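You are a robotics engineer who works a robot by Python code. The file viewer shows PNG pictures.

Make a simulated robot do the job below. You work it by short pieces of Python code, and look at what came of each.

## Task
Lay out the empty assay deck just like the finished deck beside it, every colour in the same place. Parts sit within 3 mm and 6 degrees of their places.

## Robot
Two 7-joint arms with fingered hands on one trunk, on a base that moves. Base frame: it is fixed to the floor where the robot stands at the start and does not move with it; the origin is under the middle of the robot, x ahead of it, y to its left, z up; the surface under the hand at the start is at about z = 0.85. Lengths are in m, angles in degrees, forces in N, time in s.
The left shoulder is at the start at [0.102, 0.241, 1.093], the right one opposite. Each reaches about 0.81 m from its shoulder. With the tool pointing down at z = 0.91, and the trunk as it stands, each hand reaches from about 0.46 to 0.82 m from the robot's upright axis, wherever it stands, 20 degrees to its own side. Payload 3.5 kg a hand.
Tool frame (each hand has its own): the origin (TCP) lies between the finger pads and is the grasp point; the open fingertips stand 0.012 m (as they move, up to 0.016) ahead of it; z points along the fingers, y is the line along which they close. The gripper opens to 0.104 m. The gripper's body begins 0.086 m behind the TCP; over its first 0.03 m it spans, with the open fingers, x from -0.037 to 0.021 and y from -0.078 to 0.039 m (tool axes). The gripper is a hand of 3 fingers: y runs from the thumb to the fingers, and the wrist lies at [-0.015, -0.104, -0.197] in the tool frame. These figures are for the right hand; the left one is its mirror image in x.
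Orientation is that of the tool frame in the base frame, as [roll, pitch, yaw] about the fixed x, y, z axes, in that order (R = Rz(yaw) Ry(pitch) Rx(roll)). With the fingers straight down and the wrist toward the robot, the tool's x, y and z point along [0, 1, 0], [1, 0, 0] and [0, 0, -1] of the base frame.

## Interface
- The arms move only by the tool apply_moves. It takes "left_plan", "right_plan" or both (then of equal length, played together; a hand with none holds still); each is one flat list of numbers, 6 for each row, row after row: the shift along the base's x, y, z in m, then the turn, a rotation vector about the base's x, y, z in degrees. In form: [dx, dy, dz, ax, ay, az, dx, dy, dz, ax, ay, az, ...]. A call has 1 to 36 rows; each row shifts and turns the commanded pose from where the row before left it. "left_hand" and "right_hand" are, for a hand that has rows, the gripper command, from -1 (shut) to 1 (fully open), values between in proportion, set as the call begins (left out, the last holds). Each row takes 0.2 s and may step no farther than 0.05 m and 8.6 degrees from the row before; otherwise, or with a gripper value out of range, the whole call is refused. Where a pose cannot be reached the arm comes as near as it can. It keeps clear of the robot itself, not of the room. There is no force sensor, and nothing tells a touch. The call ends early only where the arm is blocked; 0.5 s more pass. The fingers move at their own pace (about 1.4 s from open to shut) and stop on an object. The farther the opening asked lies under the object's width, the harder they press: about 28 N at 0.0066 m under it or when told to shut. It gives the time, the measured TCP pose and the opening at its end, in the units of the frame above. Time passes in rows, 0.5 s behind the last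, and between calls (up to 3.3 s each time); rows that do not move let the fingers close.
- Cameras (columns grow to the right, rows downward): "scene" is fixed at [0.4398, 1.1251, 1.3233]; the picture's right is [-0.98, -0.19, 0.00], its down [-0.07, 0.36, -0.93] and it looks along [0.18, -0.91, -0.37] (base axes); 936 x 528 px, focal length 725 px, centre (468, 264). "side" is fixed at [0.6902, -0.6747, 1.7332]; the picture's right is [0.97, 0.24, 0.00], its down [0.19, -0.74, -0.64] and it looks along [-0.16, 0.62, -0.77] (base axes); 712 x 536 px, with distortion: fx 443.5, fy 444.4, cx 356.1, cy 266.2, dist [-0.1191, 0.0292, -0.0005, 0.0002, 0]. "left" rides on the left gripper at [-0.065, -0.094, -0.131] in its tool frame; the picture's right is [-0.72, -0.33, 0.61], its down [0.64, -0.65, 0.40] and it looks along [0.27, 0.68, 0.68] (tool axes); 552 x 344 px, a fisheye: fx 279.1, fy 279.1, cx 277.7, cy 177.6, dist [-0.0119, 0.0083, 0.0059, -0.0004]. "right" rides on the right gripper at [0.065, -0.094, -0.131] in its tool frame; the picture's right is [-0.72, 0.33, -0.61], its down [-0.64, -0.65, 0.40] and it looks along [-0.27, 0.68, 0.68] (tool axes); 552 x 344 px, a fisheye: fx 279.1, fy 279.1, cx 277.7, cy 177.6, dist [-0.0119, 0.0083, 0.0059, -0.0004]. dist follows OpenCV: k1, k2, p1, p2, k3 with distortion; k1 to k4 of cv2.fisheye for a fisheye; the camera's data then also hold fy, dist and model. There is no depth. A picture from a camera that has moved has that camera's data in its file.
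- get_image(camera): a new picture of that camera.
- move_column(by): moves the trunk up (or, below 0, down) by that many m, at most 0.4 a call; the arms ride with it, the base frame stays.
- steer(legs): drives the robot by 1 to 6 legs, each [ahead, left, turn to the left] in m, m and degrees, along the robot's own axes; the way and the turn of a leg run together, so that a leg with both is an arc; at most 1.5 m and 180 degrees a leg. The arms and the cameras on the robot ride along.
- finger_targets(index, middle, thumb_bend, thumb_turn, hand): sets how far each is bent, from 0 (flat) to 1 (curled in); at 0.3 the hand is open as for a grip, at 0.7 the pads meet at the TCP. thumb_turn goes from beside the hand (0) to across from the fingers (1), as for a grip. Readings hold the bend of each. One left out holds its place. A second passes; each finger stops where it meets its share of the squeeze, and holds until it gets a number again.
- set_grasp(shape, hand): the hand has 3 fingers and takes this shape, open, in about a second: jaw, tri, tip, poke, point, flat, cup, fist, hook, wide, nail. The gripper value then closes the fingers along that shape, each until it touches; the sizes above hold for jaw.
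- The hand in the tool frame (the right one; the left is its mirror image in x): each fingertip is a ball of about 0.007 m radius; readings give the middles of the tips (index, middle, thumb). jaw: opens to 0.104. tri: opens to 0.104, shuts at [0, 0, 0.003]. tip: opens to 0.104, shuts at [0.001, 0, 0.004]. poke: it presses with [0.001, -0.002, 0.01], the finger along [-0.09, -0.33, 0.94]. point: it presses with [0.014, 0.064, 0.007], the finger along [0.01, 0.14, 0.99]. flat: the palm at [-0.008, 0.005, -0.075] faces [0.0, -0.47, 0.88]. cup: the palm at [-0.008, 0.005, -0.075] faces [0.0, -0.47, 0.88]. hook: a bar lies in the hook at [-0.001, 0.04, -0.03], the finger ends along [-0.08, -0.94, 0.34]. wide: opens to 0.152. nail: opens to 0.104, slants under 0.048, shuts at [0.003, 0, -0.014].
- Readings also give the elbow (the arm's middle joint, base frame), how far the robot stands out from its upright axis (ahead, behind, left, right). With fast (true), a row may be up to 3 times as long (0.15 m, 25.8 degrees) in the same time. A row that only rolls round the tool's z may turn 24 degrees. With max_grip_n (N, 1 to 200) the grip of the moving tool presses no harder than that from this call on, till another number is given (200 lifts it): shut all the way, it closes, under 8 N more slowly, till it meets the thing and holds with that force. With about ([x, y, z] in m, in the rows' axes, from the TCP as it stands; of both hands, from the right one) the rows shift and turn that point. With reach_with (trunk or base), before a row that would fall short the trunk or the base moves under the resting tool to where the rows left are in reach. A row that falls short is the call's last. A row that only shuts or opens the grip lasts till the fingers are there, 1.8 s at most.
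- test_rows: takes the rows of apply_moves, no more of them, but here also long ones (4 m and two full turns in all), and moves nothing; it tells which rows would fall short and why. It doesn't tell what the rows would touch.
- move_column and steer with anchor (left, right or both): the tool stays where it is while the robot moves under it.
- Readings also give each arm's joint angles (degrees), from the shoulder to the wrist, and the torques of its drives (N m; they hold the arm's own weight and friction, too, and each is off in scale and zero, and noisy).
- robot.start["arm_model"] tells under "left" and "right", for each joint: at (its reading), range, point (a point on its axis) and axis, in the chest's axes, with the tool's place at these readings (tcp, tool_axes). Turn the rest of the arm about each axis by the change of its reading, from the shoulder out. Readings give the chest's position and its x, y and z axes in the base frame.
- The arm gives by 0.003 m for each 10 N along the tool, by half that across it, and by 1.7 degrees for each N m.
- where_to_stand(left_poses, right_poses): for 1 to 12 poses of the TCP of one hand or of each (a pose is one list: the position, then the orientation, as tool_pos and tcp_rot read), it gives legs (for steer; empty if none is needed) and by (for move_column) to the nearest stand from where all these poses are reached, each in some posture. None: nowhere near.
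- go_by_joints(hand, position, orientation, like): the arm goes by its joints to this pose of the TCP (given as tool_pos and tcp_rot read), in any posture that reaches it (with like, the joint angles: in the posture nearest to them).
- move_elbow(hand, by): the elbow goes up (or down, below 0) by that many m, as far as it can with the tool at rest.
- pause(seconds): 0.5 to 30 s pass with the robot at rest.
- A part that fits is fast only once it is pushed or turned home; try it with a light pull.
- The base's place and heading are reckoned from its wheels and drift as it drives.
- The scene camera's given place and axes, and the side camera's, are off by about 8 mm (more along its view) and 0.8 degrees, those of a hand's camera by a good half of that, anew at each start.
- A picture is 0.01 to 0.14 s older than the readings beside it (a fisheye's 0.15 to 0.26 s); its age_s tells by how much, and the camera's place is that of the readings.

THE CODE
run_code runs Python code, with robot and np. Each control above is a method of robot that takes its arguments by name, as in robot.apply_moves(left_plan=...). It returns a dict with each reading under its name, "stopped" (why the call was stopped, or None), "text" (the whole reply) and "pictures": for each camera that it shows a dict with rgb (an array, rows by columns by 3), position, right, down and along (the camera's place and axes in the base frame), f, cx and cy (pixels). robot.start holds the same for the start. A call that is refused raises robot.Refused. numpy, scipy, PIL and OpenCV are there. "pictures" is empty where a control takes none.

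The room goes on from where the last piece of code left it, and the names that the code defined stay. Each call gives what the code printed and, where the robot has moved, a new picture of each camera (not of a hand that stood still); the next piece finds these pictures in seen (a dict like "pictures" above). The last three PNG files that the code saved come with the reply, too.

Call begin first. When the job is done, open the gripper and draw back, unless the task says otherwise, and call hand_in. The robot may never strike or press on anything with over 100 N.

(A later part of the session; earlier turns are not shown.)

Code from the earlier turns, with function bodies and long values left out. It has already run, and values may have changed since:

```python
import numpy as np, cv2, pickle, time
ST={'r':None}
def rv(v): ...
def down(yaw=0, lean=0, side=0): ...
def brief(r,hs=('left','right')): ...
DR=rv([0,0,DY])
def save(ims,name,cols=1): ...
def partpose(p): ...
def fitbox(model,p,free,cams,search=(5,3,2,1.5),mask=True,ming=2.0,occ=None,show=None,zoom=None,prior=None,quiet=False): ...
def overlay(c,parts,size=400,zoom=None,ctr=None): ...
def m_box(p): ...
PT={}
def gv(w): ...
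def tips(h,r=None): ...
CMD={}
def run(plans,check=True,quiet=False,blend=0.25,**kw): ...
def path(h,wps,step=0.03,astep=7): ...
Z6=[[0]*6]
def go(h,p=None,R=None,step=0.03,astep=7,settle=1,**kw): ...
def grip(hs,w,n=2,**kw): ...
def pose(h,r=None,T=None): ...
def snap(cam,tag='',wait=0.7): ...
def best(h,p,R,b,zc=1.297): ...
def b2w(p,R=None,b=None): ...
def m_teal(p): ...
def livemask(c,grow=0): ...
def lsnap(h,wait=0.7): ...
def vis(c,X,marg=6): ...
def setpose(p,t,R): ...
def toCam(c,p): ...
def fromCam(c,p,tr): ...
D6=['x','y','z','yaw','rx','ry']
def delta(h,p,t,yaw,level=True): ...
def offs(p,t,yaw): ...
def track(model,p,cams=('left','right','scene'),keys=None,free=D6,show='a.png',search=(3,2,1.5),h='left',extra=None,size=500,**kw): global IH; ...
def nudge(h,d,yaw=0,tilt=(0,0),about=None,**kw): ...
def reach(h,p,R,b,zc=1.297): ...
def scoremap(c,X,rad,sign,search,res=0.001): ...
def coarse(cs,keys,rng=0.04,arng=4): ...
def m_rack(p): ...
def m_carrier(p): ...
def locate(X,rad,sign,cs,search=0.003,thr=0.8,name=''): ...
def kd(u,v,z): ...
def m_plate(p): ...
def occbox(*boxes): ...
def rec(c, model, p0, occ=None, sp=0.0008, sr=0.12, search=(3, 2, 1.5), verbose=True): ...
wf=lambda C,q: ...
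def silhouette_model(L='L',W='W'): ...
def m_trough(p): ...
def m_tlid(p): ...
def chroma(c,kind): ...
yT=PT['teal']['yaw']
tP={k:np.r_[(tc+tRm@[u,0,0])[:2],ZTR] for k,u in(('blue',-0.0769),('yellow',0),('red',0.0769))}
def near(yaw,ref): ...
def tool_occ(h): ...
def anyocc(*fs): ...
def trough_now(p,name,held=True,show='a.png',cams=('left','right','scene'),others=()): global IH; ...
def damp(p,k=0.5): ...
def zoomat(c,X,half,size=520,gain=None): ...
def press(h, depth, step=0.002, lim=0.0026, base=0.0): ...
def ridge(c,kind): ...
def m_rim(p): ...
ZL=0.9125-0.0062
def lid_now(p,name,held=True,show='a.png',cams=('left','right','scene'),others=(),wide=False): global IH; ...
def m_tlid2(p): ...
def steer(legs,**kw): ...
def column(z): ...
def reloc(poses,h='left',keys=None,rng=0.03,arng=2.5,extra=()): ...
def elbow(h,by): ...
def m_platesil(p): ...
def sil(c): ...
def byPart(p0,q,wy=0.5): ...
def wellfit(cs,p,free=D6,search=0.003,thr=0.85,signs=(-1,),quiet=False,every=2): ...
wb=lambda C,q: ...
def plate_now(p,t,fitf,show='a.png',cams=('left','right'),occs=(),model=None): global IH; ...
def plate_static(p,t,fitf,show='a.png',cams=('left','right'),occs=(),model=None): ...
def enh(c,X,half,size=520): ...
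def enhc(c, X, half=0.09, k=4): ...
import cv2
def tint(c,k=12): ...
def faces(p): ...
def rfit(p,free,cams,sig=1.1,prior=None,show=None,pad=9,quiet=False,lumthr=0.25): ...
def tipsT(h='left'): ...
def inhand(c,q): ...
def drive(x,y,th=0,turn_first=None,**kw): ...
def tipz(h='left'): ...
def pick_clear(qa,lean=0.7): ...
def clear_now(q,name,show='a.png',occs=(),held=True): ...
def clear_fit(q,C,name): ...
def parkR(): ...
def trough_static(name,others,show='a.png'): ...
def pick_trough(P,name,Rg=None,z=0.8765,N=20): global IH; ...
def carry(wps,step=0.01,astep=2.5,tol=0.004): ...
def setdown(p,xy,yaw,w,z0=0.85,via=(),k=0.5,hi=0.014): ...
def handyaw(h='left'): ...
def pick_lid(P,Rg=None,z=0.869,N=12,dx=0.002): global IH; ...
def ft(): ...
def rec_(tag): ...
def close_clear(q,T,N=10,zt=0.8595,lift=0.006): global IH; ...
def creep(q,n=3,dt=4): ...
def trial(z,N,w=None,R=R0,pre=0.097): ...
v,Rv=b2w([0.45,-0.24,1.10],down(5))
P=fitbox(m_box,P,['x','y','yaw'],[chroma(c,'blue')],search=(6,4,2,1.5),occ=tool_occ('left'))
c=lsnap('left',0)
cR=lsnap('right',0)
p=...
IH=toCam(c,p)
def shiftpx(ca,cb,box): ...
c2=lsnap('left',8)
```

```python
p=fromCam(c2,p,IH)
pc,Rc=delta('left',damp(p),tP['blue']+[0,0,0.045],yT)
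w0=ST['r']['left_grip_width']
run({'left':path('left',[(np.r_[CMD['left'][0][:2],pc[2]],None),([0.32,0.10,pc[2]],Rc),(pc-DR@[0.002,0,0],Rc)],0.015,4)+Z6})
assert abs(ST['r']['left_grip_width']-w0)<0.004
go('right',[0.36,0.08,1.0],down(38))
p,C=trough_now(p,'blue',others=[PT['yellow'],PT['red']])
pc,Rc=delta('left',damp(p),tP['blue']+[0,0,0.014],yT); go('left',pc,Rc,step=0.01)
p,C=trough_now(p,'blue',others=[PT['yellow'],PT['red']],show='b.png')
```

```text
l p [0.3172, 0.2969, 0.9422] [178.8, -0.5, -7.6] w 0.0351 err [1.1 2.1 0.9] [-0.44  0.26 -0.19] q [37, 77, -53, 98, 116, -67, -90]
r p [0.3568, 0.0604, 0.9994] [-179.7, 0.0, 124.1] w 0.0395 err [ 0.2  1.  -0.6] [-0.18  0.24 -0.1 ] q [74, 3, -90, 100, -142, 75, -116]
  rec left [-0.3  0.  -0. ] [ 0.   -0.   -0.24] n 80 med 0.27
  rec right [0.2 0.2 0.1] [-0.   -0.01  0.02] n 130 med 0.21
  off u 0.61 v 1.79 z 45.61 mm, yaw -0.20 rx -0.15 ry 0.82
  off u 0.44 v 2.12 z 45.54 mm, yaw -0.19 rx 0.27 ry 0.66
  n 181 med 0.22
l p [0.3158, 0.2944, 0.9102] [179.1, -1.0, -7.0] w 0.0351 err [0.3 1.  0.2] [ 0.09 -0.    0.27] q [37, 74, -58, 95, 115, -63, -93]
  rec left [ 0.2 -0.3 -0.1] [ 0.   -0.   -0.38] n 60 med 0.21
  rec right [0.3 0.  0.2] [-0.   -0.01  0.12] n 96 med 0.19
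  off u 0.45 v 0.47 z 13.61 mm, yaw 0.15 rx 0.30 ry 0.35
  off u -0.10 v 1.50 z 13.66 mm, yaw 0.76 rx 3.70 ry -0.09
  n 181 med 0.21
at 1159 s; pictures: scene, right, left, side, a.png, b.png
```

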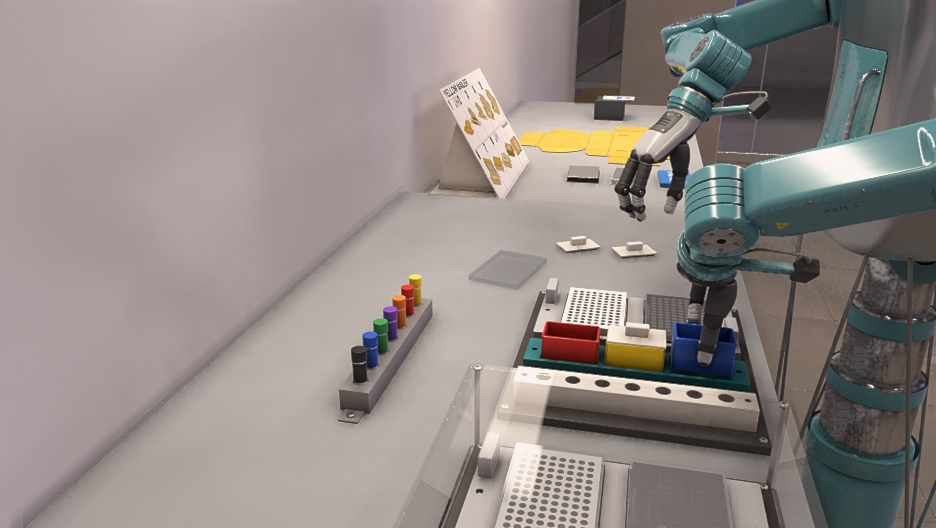

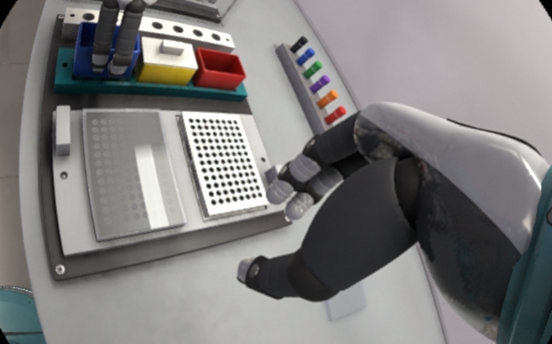

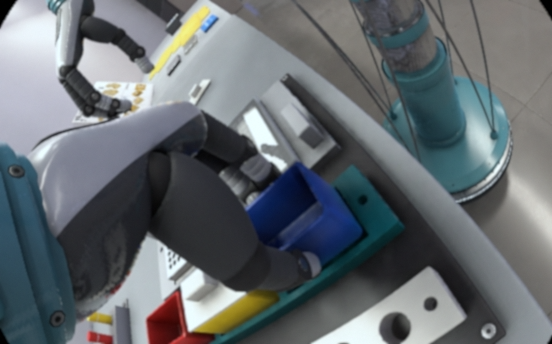

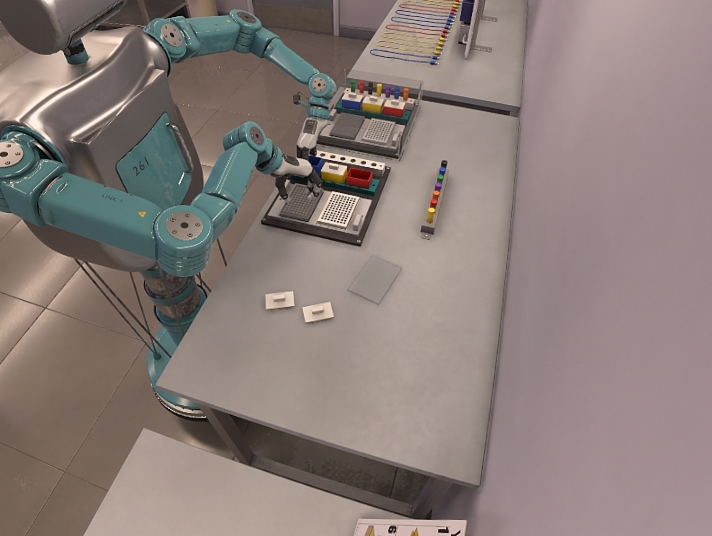

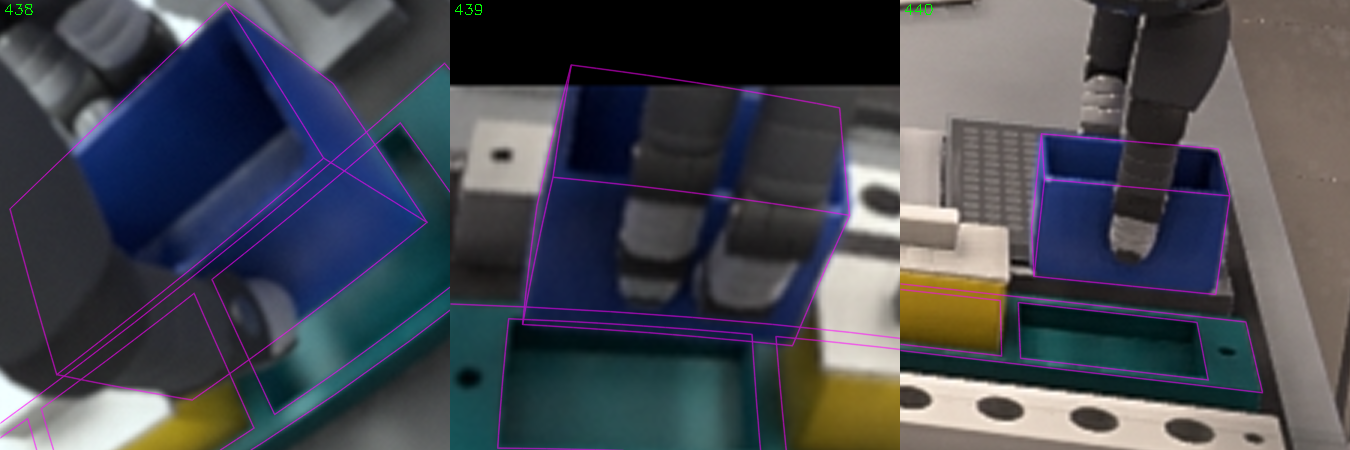

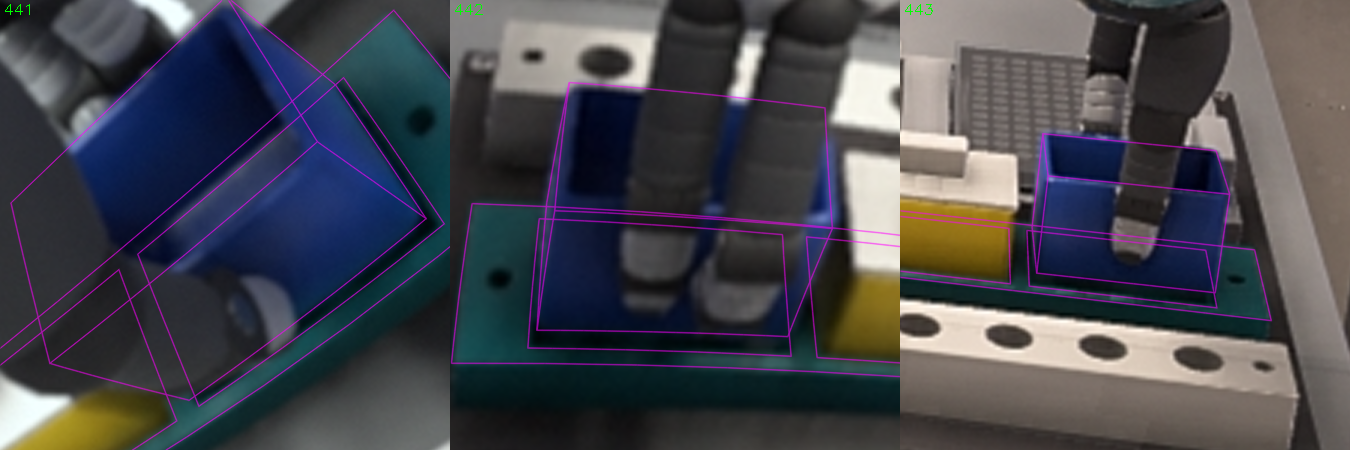

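```python
def trough_fit2(q,C,name,others):
    to=tool_occ('left'); ob=[(o,0.072,0.047,0,0.046) for o in others]; oc=anyocc(occbox((PT['teal'],0.262,0.056,0,0.0155),*ob),to)
    q=fitbox(m_box,q,['x','y','z','yaw','ry'],[chroma(c,name) for c in C],search=(2.5,2,1.5),occ=oc,quiet=True,prior=dict(x=0.002,y=0.002,z=0.001,yaw=1,ry=1.5)); offs(q,tP[name],yT); print('  n',q['_n'],'med %.2f'%q['_med']); return q
def closeups(C,name,show='b.png'):
    t=tP[name]+[0,0,0.009]
    save([zoomat(C[0],t+DR@[-0.03,0.015,0],0.02,size=500),zoomat(C[1],t+DR@[0,-0.022,0],0.045,size=500),zoomat(C[2],t+DR@[0,0.022,0],0.045,size=500)],show,3)
OT=[PT['yellow'],PT['red']]
p=trough_fit2(dict(p,rx=0.3,yaw=yT+0.15,y=p['y']-0.001),C,'blue',OT); IH=toCam(C[0],p); IH0=IH; p0=p
d=(partpose(p)[0]-tP['blue'])@DR
nudge('left',DR@np.array([0.0001-d[0],-d[1],-0.0025]),yaw=-(p['yaw']-yT)*0.7,step=0.003)
_,C=trough_now(p,'blue',others=OT,show=None); IH=IH0
p=trough_fit2(fromCam(C[0],p0,IH),C,'blue',OT); closeups(C,'blue')
save([overlay(c,[(m_box,p),(m_teal,PT['teal'])],size=450,zoom=3 if c['cam']!='right' else 4.5,ctr=partpose(p)[0]+[0,0,0.015]) for c in C],'a.png',3)
```

```text
off u -0.22 v 1.45 z 14.92 mm, yaw 0.60 rx 0.30 ry 0.44
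  n 179 med 0.24
l p [0.3172, 0.2933, 0.9086] [179.1, -1.0, -7.6] w 0.0351 err [1.4 1.2 1. ] [ 0.07 -0.    0.02] q [37, 74, -58, 94, 115, -63, -94]
  rec left [ 0.3 -0.2 -0. ] [ 0.   -0.   -0.26] n 47 med 0.15
  rec right [ 0.3 -0.   0.5] [-0.   -0.01  0.06] n 88 med 0.14
  off u 0.12 v -0.09 z 12.02 mm, yaw 0.19 rx 0.31 ry 0.42
  off u 0.24 v -0.14 z 11.70 mm, yaw 0.13 rx 1.94 ry -0.26
  n 150 med 0.22
  off u 0.17 v -0.37 z 12.03 mm, yaw 0.02 rx 0.31 ry -0.04
  n 149 med 0.27
at 1160 s; pictures: scene, side, b.png, a.png
```

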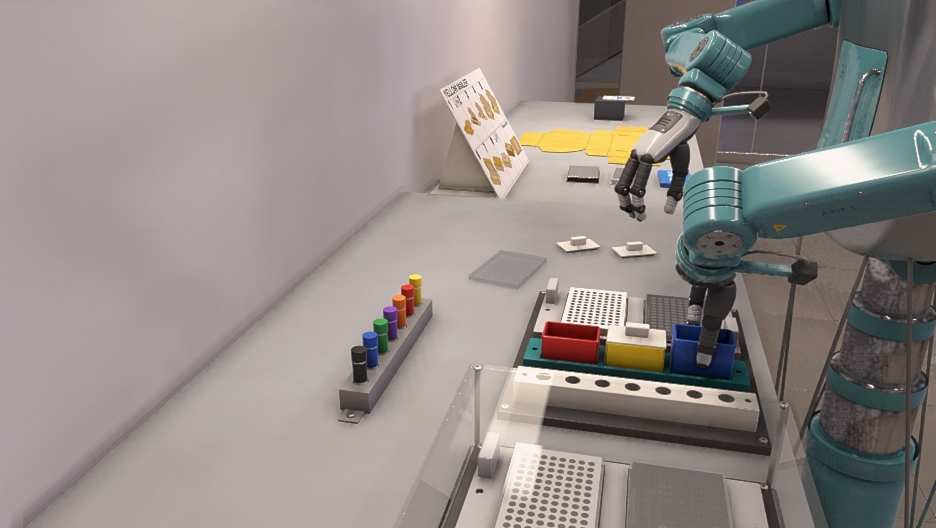

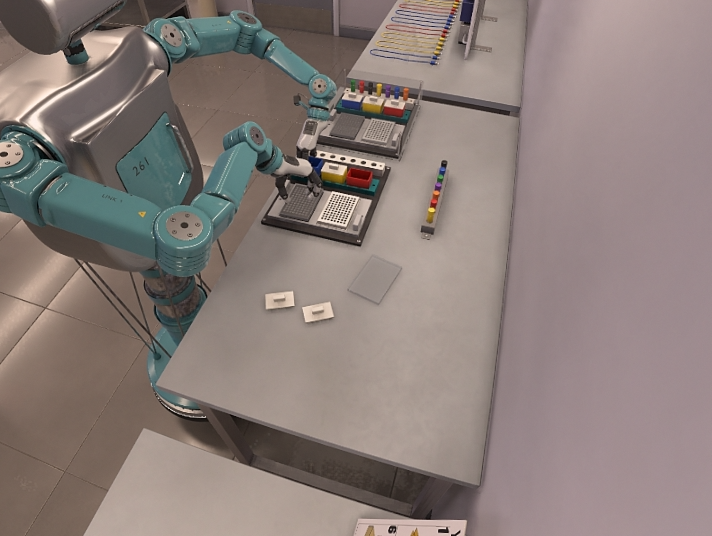

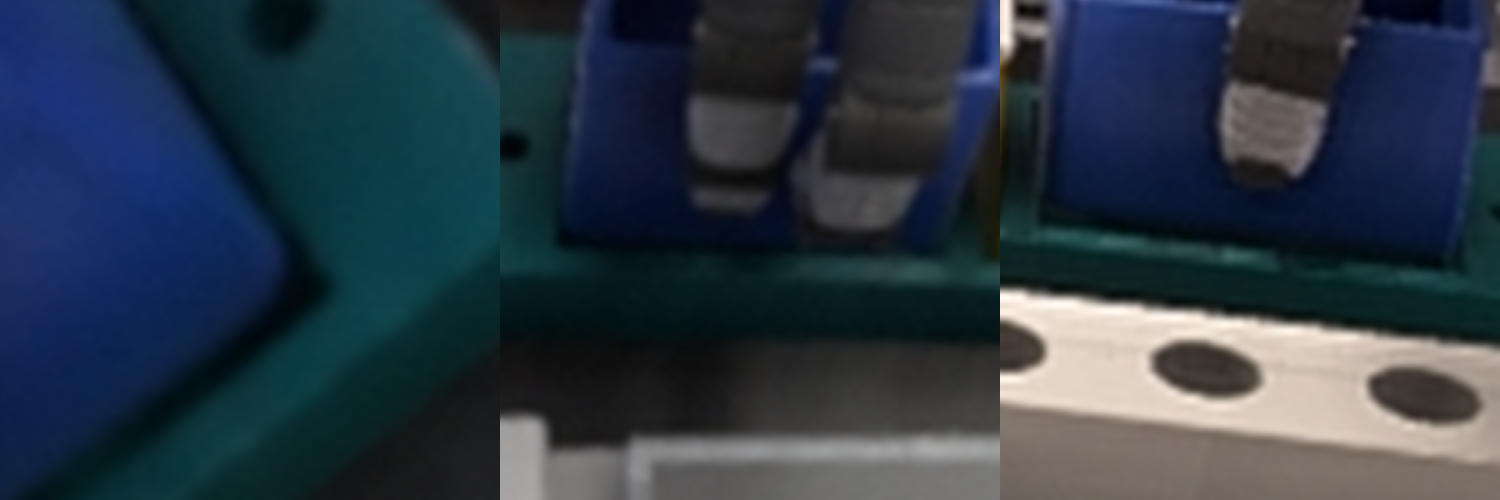

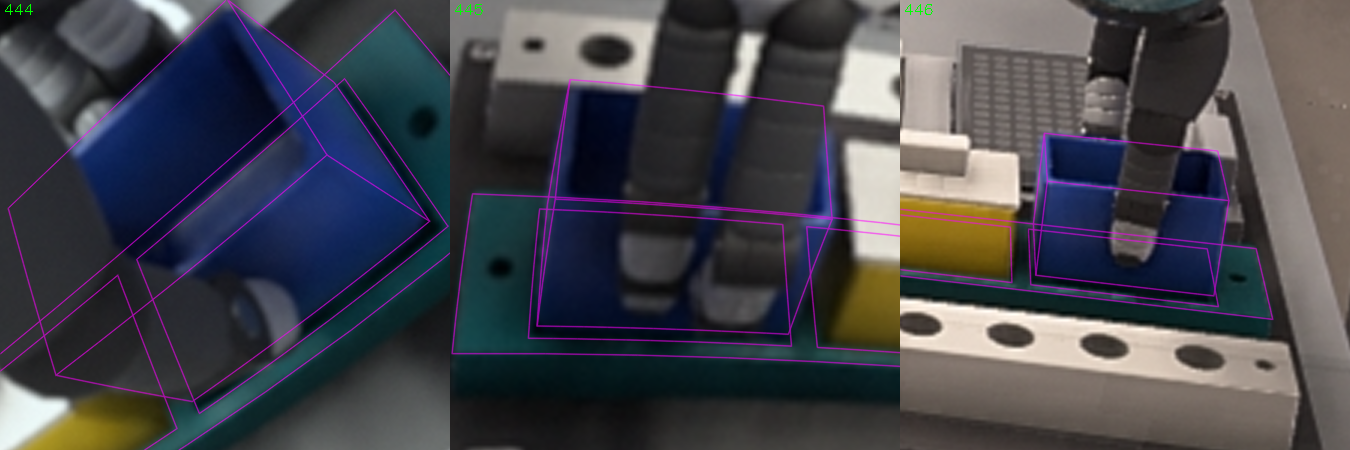

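```python
IH0=toCam(C[0],p); p0=p
nudge('left',DR@np.array([-0.0001,0.0002,0]))
d,e=press('left',0.0055,step=0.0014,lim=0.0026)
_,C=trough_now(p,'blue',others=OT,show=None); IH=IH0
p=trough_fit2(fromCam(C[0],p0,IH),C,'blue',OT); closeups(C,'blue')
save([overlay(c,[(m_box,p),(m_teal,PT['teal'])],size=450,zoom=3 if c['cam']!='right' else 4.5,ctr=partpose(p)[0]+[0,0,0.015]) for c in C],'a.png',3)
```

```text
l p [0.3171, 0.2931, 0.9086] [179.1, -1.0, -7.6] w 0.0351 err [1.4 0.8 1. ] [ 0.07 -0.    0.02] q [37, 74, -58, 94, 115, -63, -94]
  pressed 2.8 of 5.5 mm, lag [np.float64(1.5), np.float64(2.6)]
  rec left [ 0.4  0.  -0. ] [ 0.   -0.   -0.01] n 31 med 0.10
  rec right [0.3 0.1 0.6] [-0.   -0.01  0.11] n 78 med 0.11
  off u 0.37 v -0.15 z 11.13 mm, yaw 0.49 rx 0.33 ry 0.29
  off u 0.48 v -0.41 z 10.87 mm, yaw 0.42 rx 1.16 ry -0.47
  n 175 med 0.23
  off u 0.46 v -0.59 z 10.94 mm, yaw 0.35 rx 0.33 ry -0.39
  n 177 med 0.25
at 1162 s; pictures: scene, side, b.png, a.png
```

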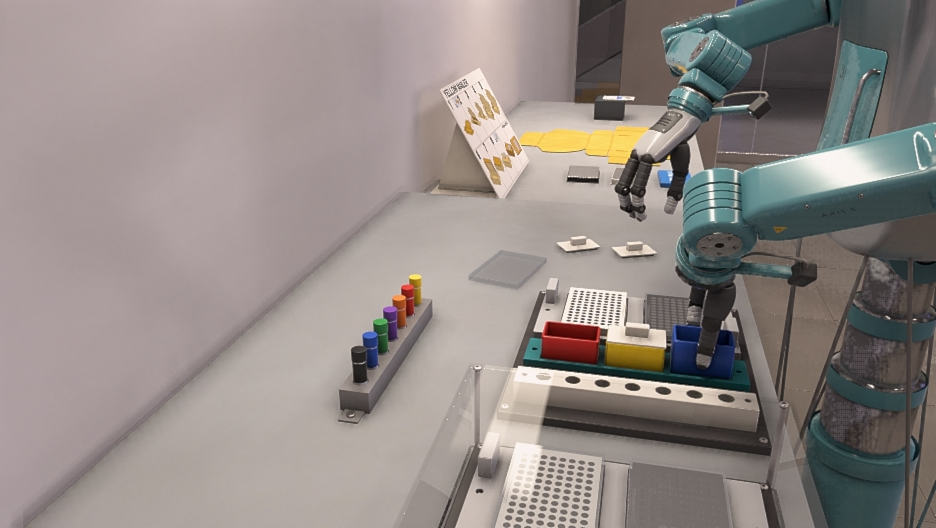

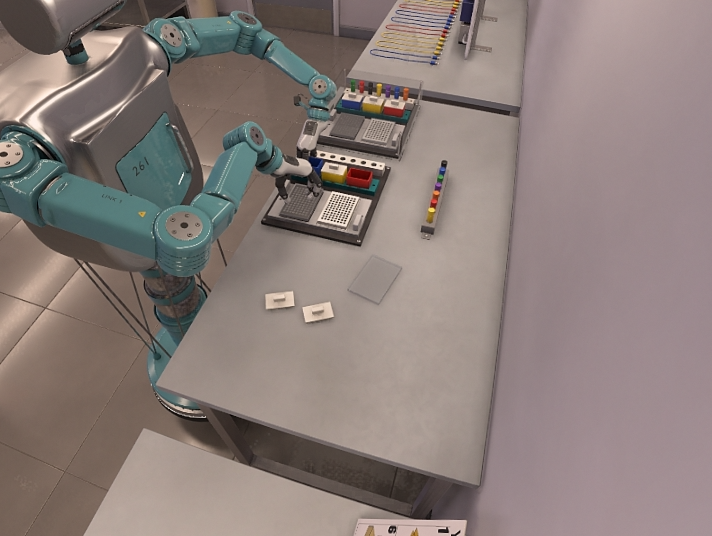

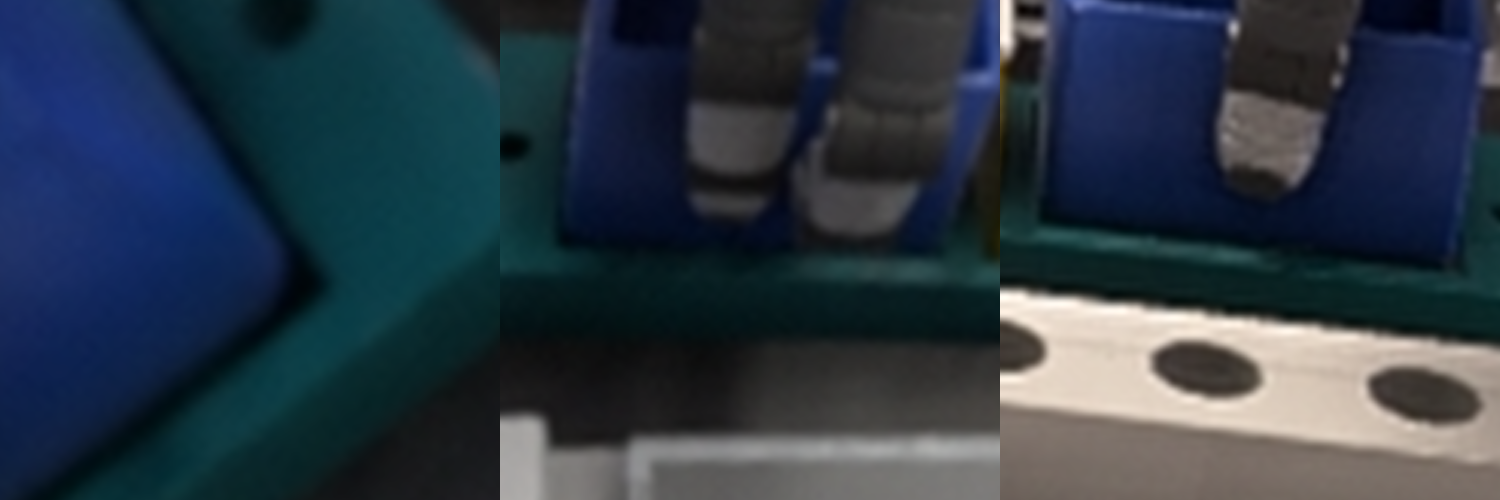

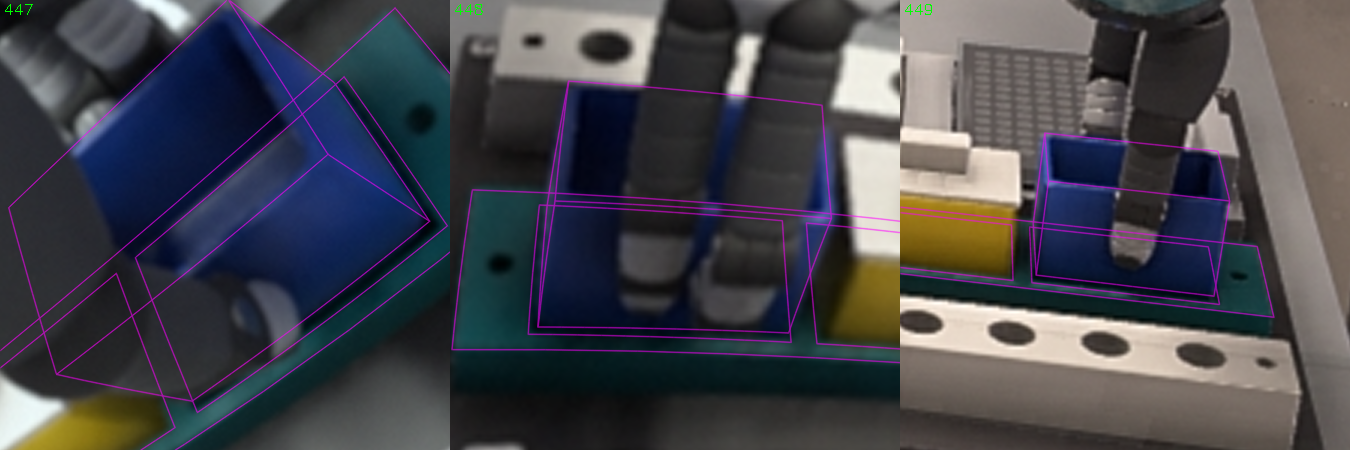

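```python
nudge('left',DR@np.array([-0.0003,0.0008,0.001]),yaw=-0.25)
d,e=press('left',0.0035,step=0.0012,lim=0.003)
_,C=trough_now(p,'blue',others=OT,show=None); IH=IH0
p=trough_fit2(fromCam(C[0],p0,IH),C,'blue',OT); closeups(C,'blue')
```

```text
l p [0.3165, 0.2945, 0.9055] [179.0, -1.0, -7.6] w 0.0347 err [ 1.   1.4 -0.3] [-0.03  0.01  0.27] q [36, 74, -58, 94, 115, -63, -94]
  pressed 3.5 of 3.5 mm, lag [np.float64(-1.5), np.float64(-0.9), np.float64(-0.1)]
  rec left [ 0.4  0.2 -0. ] [ 0.  0. -0.] n 36 med 0.19
  rec right [0.3 0.1 0.6] [-0.   -0.    0.06] n 61 med 0.09
  off u -0.43 v 0.31 z 7.34 mm, yaw -0.25 rx 0.30 ry -0.05
  off u 0.46 v 0.94 z 6.80 mm, yaw 0.08 rx -0.10 ry -1.17
  n 84 med 0.19
  off u 0.49 v 1.05 z 6.84 mm, yaw 0.02 rx 0.30 ry -1.24
  n 83 med 0.20
at 1165 s; pictures: scene, left, side, b.png
```

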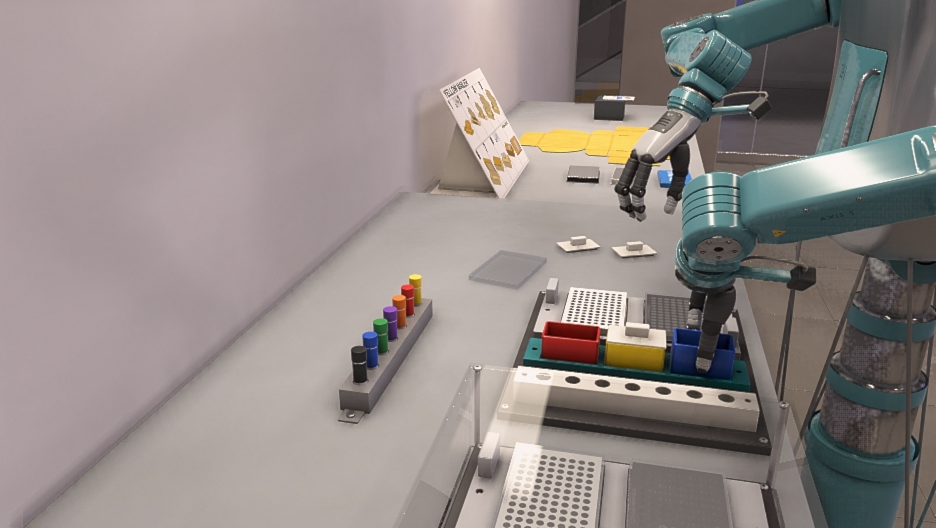

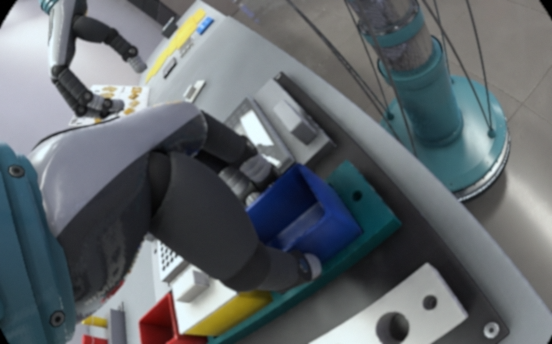

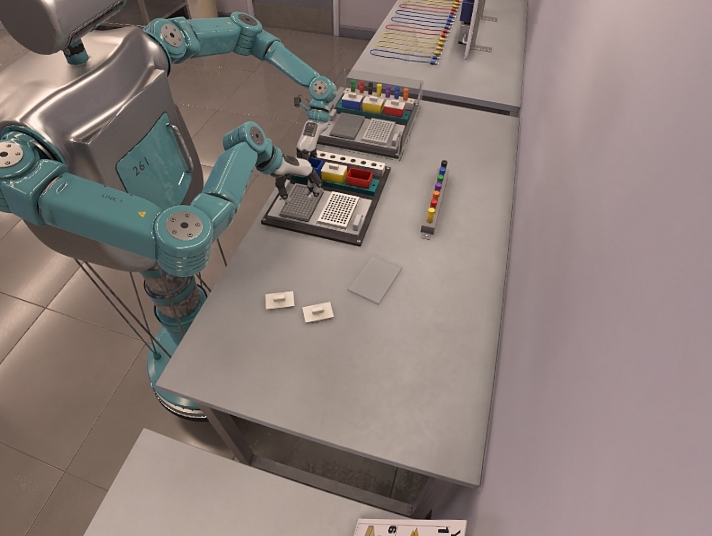

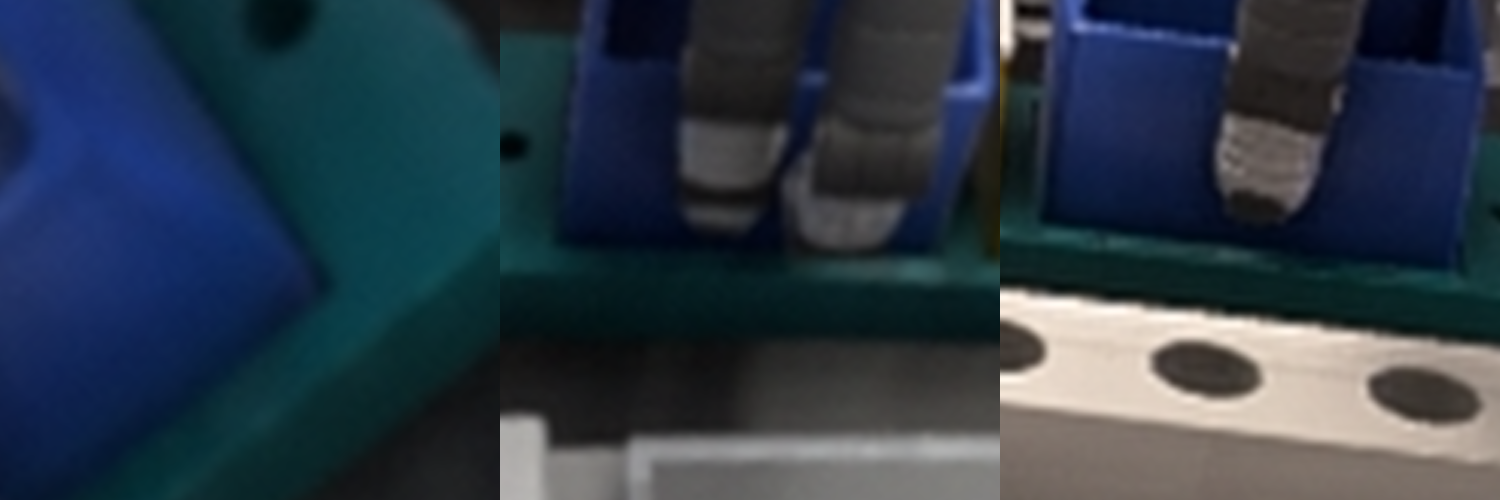

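```python
d,e=press('left',0.0105,step=0.0015,lim=0.002)
_,C=trough_now(p,'blue',others=OT,show=None); IH=IH0; pe=fromCam(C[0],p0,IH)
if pe['z']-tP['blue'][2]<0.0012:
    grip('left',0.058,n=4); nudge('left',[0,0,0.035],step=0.006)
    go('left',[0.335,0.37,0.985],down(-88))
    q2,C=trough_static('blue',OT)
```

```text
pressed 9.0 of 10.5 mm, lag [np.float64(0.4), np.float64(1.1), np.float64(1.1), np.float64(0.0), np.float64(1.0), np.float64(2.4)]
  rec left [ 0.4 -0.3 -0. ] [0.   0.   0.17] n 33 med 0.16
  rec right [ 0.4 -0.1  0.4] [-0.   -0.01  0.11] n 65 med 0.15
  off u -0.38 v 0.16 z -0.23 mm, yaw 0.06 rx 0.39 ry -0.08
  off u 0.44 v 1.16 z -0.75 mm, yaw 0.36 rx 0.27 ry -0.68
  n 74 med 0.15
l p [0.3164, 0.2942, 0.8938] [179.1, -1.0, -8.1] w 0.0584 err [0.9 1.1 0.5] [ 0.07 -0.   -0.23] q [36, 72, -58, 92, 115, -63, -95]
l p [0.3168, 0.2935, 0.9281] [179.1, -1.1, -8.1] w 0.0584 err [ 1.4  0.4 -0.2] [ 0.06 -0.1  -0.23] q [37, 76, -56, 97, 116, -65, -92]
l p [0.351, 0.3519, 0.9844] [179.7, -0.3, -1.8] w 0.0584 err [ 0.1  1.5 -0.6] [-0.29 -0.31 -0.  ] q [44, 77, -51, 87, 119, -76, -90]
  rec left [-0.4 -0.4  0.1] [ 0.   -0.    0.05] n 41 med 0.10
  rec right [ 0.3 -0.2  0.5] [-0.   -0.    0.16] n 64 med 0.09
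  off u -0.02 v 0.06 z -0.83 mm, yaw -0.59 rx 0.00 ry 0.00
  n 157 med 0.31
  off u -0.18 v 0.02 z -1.40 mm, yaw -0.64 rx 0.00 ry 0.00
at 1174 s; pictures: scene, left, side, a.png
```

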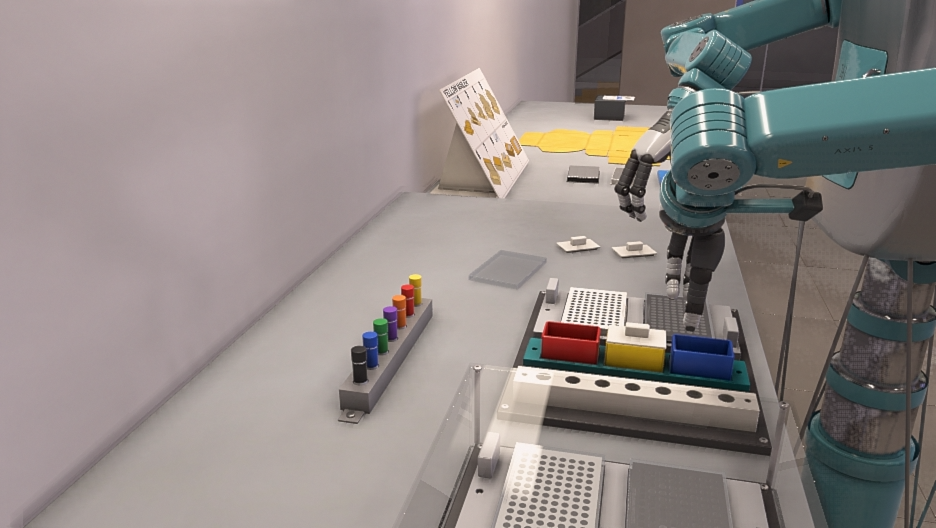

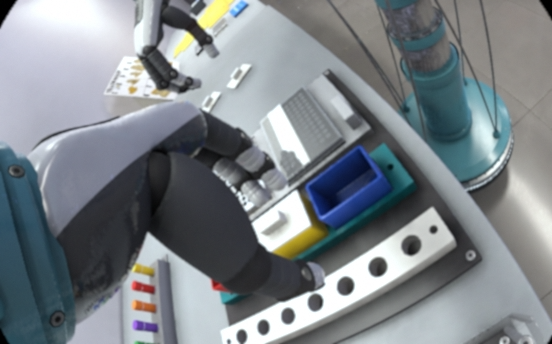

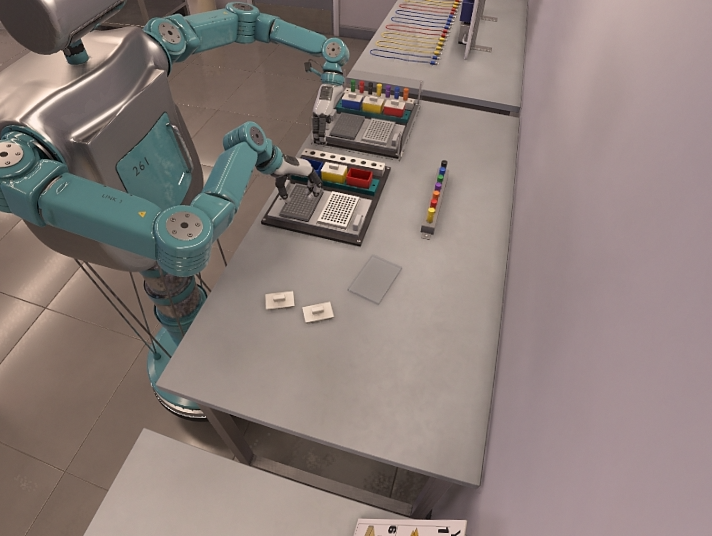

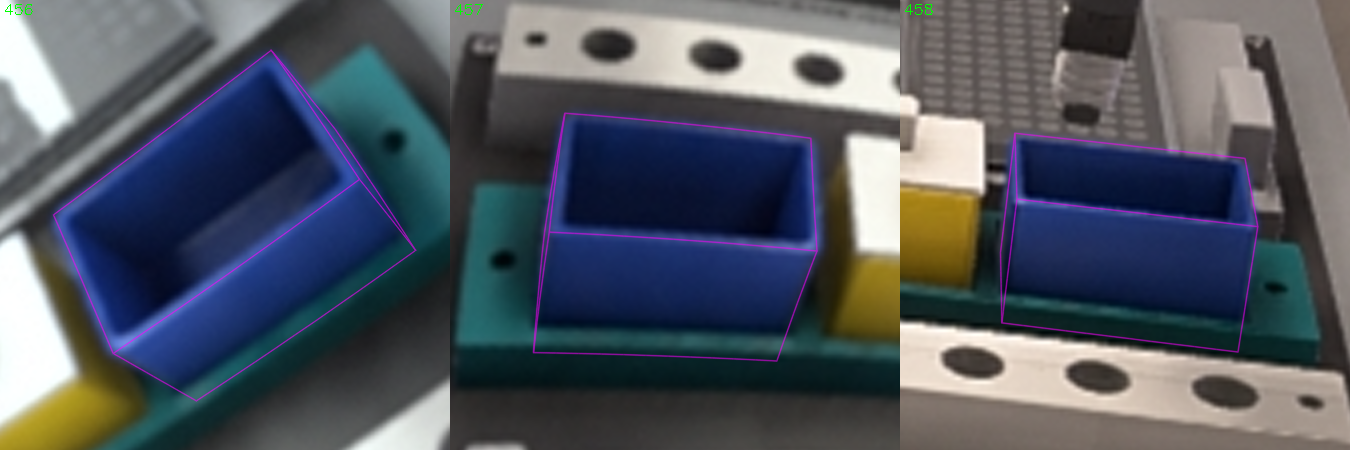

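```python
PT['blue']=dict(q2,x=(tP['blue']+DR@[-0.0001,0,0])[0],y=(tP['blue']+DR@[-0.0001,0,0])[1],z=0.8683,yaw=yT-0.5)
go('right',[0.42,-0.20,1.06],down(20)); go('right',[0.40,-0.36,1.03],down(15))
def pick_lid(P,Rg=None,z=0.8695,N=12,dx=0.002):
    global IH
    Rg=down(P['yaw']-90,0.7) if Rg is None else Rg
    pg=np.array([P['x'],P['y'],z])-dx*Rg[:,0]; h=0.887-z
    go('left',pg+[0,0,h],Rg,step=0.012)
    c=lsnap('left'); q=fitbox(m_tlid,P,['x','y','yaw'],[c],search=(4,2,1.5),occ=tool_occ('left'),quiet=True)
    t=partpose(q)[0]; R=rv([0,0,handyaw()+90]); T=(tips('left')-t)@R; print('tips round the knob',np.round(T*1000,1).tolist(),'dyaw %.1f'%(q['yaw']-P['yaw']))
    m=(T[0]+T[1])/2; mid=np.array([m[0]-0.0006,(m[1]+T[2][1])/2,0]); d=-R@mid*0.8
    if np.linalg.norm(d)>0.005: print('too far off',d); return None
    ez=(pose('left')[0]-CMD['left'][0])[2]
    nudge('left',[d[0],d[1],-h-0.4*ez],step=0.007); print(tipz())
    grip('left',None,n=4,max_grip_n=N); print(tipz(),*ft())
    c=lsnap('left'); q=fitbox(m_tlid,dict(q,yaw=handyaw()+92),['x','y','yaw'],[c],search=(8,5,3,2),occ=tool_occ('left')); IH=toCam(c,q)
    nudge('left',[0,0,0.008],step=0.004)
    c=lsnap('left'); qe=fromCam(c,q,IH); q=fitbox(m_tlid,qe,['x','y','yaw'],[c],search=(5,3,2,1.5),occ=tool_occ('left'),show='a.png'); print({k:round(qe[k],4) for k in D6})
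    IH=toCam(c,q); return q
P=PT['lid2']
go('left',[0.37,0.05,0.98],down(-70),left_hand=gv(0.03)); go('left',[P['x'],P['y']+0.005,0.915],down(P['yaw']-90,0.7))
c=lsnap('left'); P=fitbox(m_tlid,P,['x','y','yaw'],[c],search=(8,5,3,2,1.5),occ=tool_occ('left'))
p=pick_lid(P)
cR=lsnap('right',0); cS=snap('scene',wait=0); save([overlay(c,[(m_tlid,p)],size=500) for c in (cR,cS)],'b.png',2)
```

```text
r p [0.3978, -0.2249, 1.0606] [179.8, 0.1, 106.3] w 0.0395 err [ 0.1 -1.   0.6] [-0.03 -0.22  0.1 ] q [79, 52, -81, 126, -130, 72, -122]
r p [0.3674, -0.3827, 1.0302] [179.9, -0.2, 101.3] w 0.0395 err [ 0.2 -0.4  0.2] [ 0.22 -0.04  0.1 ] q [72, 80, -81, 126, -124, 52, -138]
l p [0.3641, 0.0288, 0.9793] [-179.8, 0.3, 16.2] w 0.0289 err [-0.4 -0.1 -0.7] [ 0.09  0.35 -0.  ] q [55, 44, -65, 114, 70, -60, -10]
l p [0.3549, -0.1461, 0.9153] [179.3, 0.2, 19.0] w 0.0289 err [-0.8  0.7  0.3] [-0.08  0.18  0.21] q [52, 14, -73, 94, 47, -59, 4]
{'L': 0.0677, 'W': 0.0439, 'H': 0.0062, 'kl': 0.0264, 'kw': 0.0111, 'kh': 0.0132, 'x': 0.373, 'y': -0.1332, 'z': 0.85, 'yaw': 22.98, '_n': 80, '_med': 0.0848, 'rx': 0, 'ry': 0}
l p [0.3531, -0.1544, 0.8882] [179.3, 0.1, 18.9] w 0.0289 err [-0.3  0.4  1.2] [-0.04  0.09 -0.28] q [50, 12, -74, 89, 45, -55, 3]
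tips round the knob [[-7.5, -21.2, 34.5], [8.5, -21.1, 34.2], [-1.8, 23.3, 35.8]] dyaw -0.2
l p [0.3542, -0.1551, 0.8693] [179.3, 0.2, 18.9] w 0.0289 err [ 0.5  0.5 -0.1] [-0.07  0.16 -0.21] q [48, 11, -75, 86, 45, -52, 1]
[15.6 15.3 16.9]
l p [0.3543, -0.1551, 0.8697] [179.3, 0.1, 18.9] w 0.0056 err [0.6 0.5 0.3] [-0.03  0.07 -0.21] q [48, 11, -75, 86, 45, -53, 1]
[14.7 15.6 16.2] 0.0056 [[-6.1, 9.2, 5.1], [10.9, 10.5, 4.2], [-0.2, -13.8, 3.3]] [0.67, 0.68, 0.67, 1.0]
{'L': 0.0677, 'W': 0.0439, 'H': 0.0062, 'kl': 0.0264, 'kw': 0.0111, 'kh': 0.0132, 'x': 0.3725, 'y': -0.1321, 'z': 0.85, 'yaw': 21.42, '_n': 51, '_med': 0.1262, 'rx': 0, 'ry': 0}
l p [0.354, -0.155, 0.8783] [179.3, 0.1, 18.9] w 0.0059 err [0.3 0.5 0.9] [-0.03  0.07 -0.21] q [49, 11, -75, 88, 45, -54, 2]
{'L': 0.0677, 'W': 0.0439, 'H': 0.0062, 'kl': 0.0264, 'kw': 0.0111, 'kh': 0.0132, 'x': 0.3723, 'y': -0.133, 'z': 0.8597, 'yaw': 21.81, '_n': 50, '_med': 0.2783, 'rx': -0.12, 'ry': 0.02}
{'x': 0.3725, 'y': -0.1332, 'z': 0.8597, 'yaw': 21.4441, 'rx': -0.1202, 'ry': 0.0223}
at 1190 s; pictures: scene, right, left, side, a.png, b.png
```

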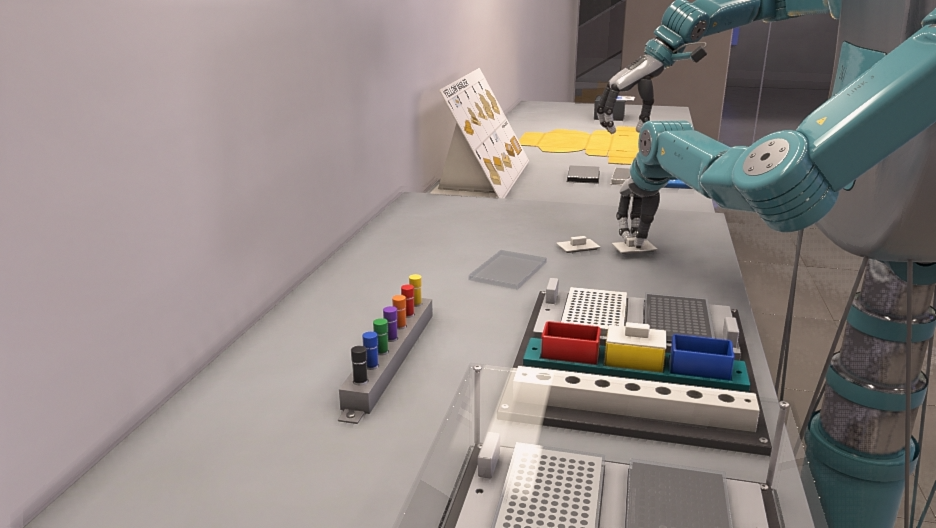

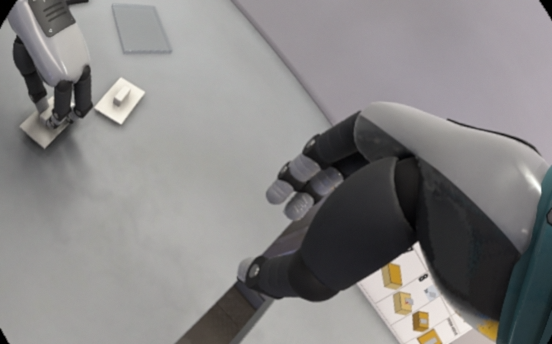

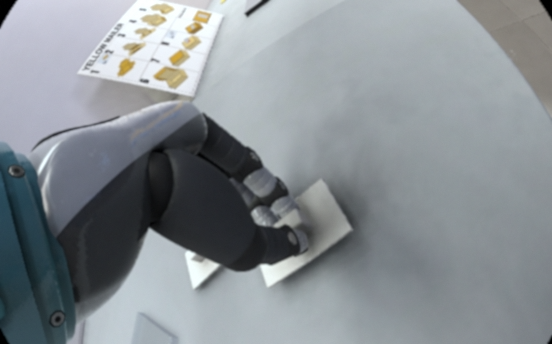

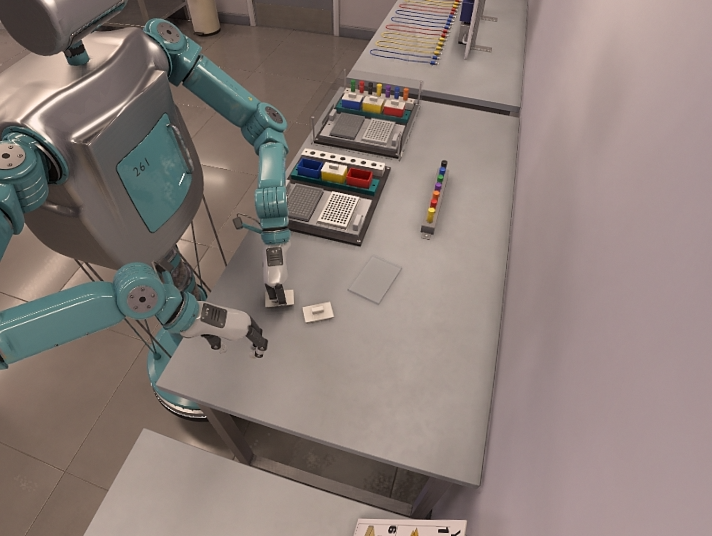

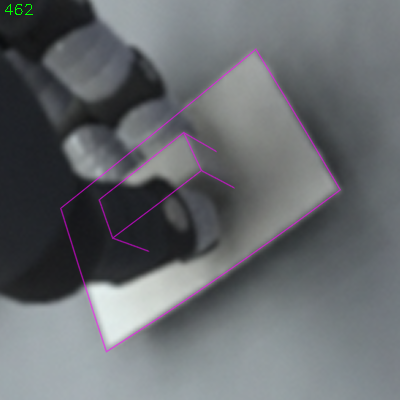

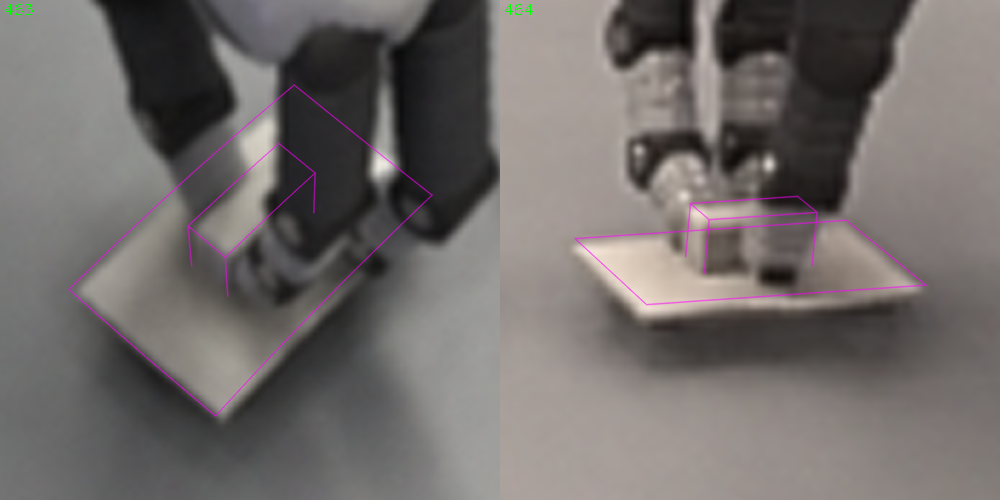

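```python
c=lsnap('left',5); qe=fromCam(c,p,IH); q=fitbox(m_tlid,qe,['x','y','yaw'],[c],search=(3,2,1.5),occ=tool_occ('left'),quiet=True); print('creep',np.round([(q['x']-qe['x'])*1000,(q['y']-qe['y'])*1000,q['yaw']-qe['yaw']],2),*ft())
p=q; IH=toCam(c,p)
def lid_target(name): return np.array([PT[name]['x'],PT[name]['y'],ZL]),PT[name]['yaw']
t,yw=lid_target('blue'); pc,Rc=delta('left',p,t+[0,0,0.016],yw); w0=ST['r']['left_grip_width']
run({'left':path('left',[([0.34,0.02,CMD['left'][0][2]+0.005],Rc),([0.32,0.07,pc[2]+0.003],Rc),(pc+[0,0,0.003],Rc),(pc,Rc)],0.015,4)+Z6})
assert abs(ST['r']['left_grip_width']-w0)<0.004
go('right',[0.40,-0.15,1.05],down(25),quiet=True); go('right',[0.36,0.10,1.01],down(38))
p,C=lid_now(p,'blue',others=[PT['yellow'],PT['red']],wide=True)
```

```text
creep [-0.37 -0.47 -1.42] 0.0072 [[-5.1, 8.4, 3.0], [9.9, 10.1, 3.7], [-0.3, -13.1, 3.3]] [0.68, 0.68, 0.66, 1.0]
l p [0.3197, 0.2964, 0.9401] [179.4, -0.2, -4.0] w 0.0067 err [ 2.  -0.6  0. ] [-0.03 -0.19  0.21] q [43, 78, -62, 98, 118, -63, -88]
r p [0.3585, 0.0788, 1.0107] [-179.8, 0.1, 124.0] w 0.0395 err [ 0.7 -0.5  0.7] [-0.2  0.1 -0.2] q [75, -1, -89, 97, -141, 76, -117]
  rec left [ 0.4 -0.3 -0. ] [0.   0.   0.02] n 41 med 0.08
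  rec right [0.3 0.1 0.1] [-0.   -0.    0.13] n 59 med 0.10
  off u 2.55 v 1.45 z 15.99 mm, yaw 1.03 rx 0.11 ry -0.17
  off u 3.26 v -0.39 z 14.15 mm, yaw 1.06 rx 0.54 ry -0.24
  n 167 med 0.23
at 1208 s; pictures: scene, right, left, side, a.png
```

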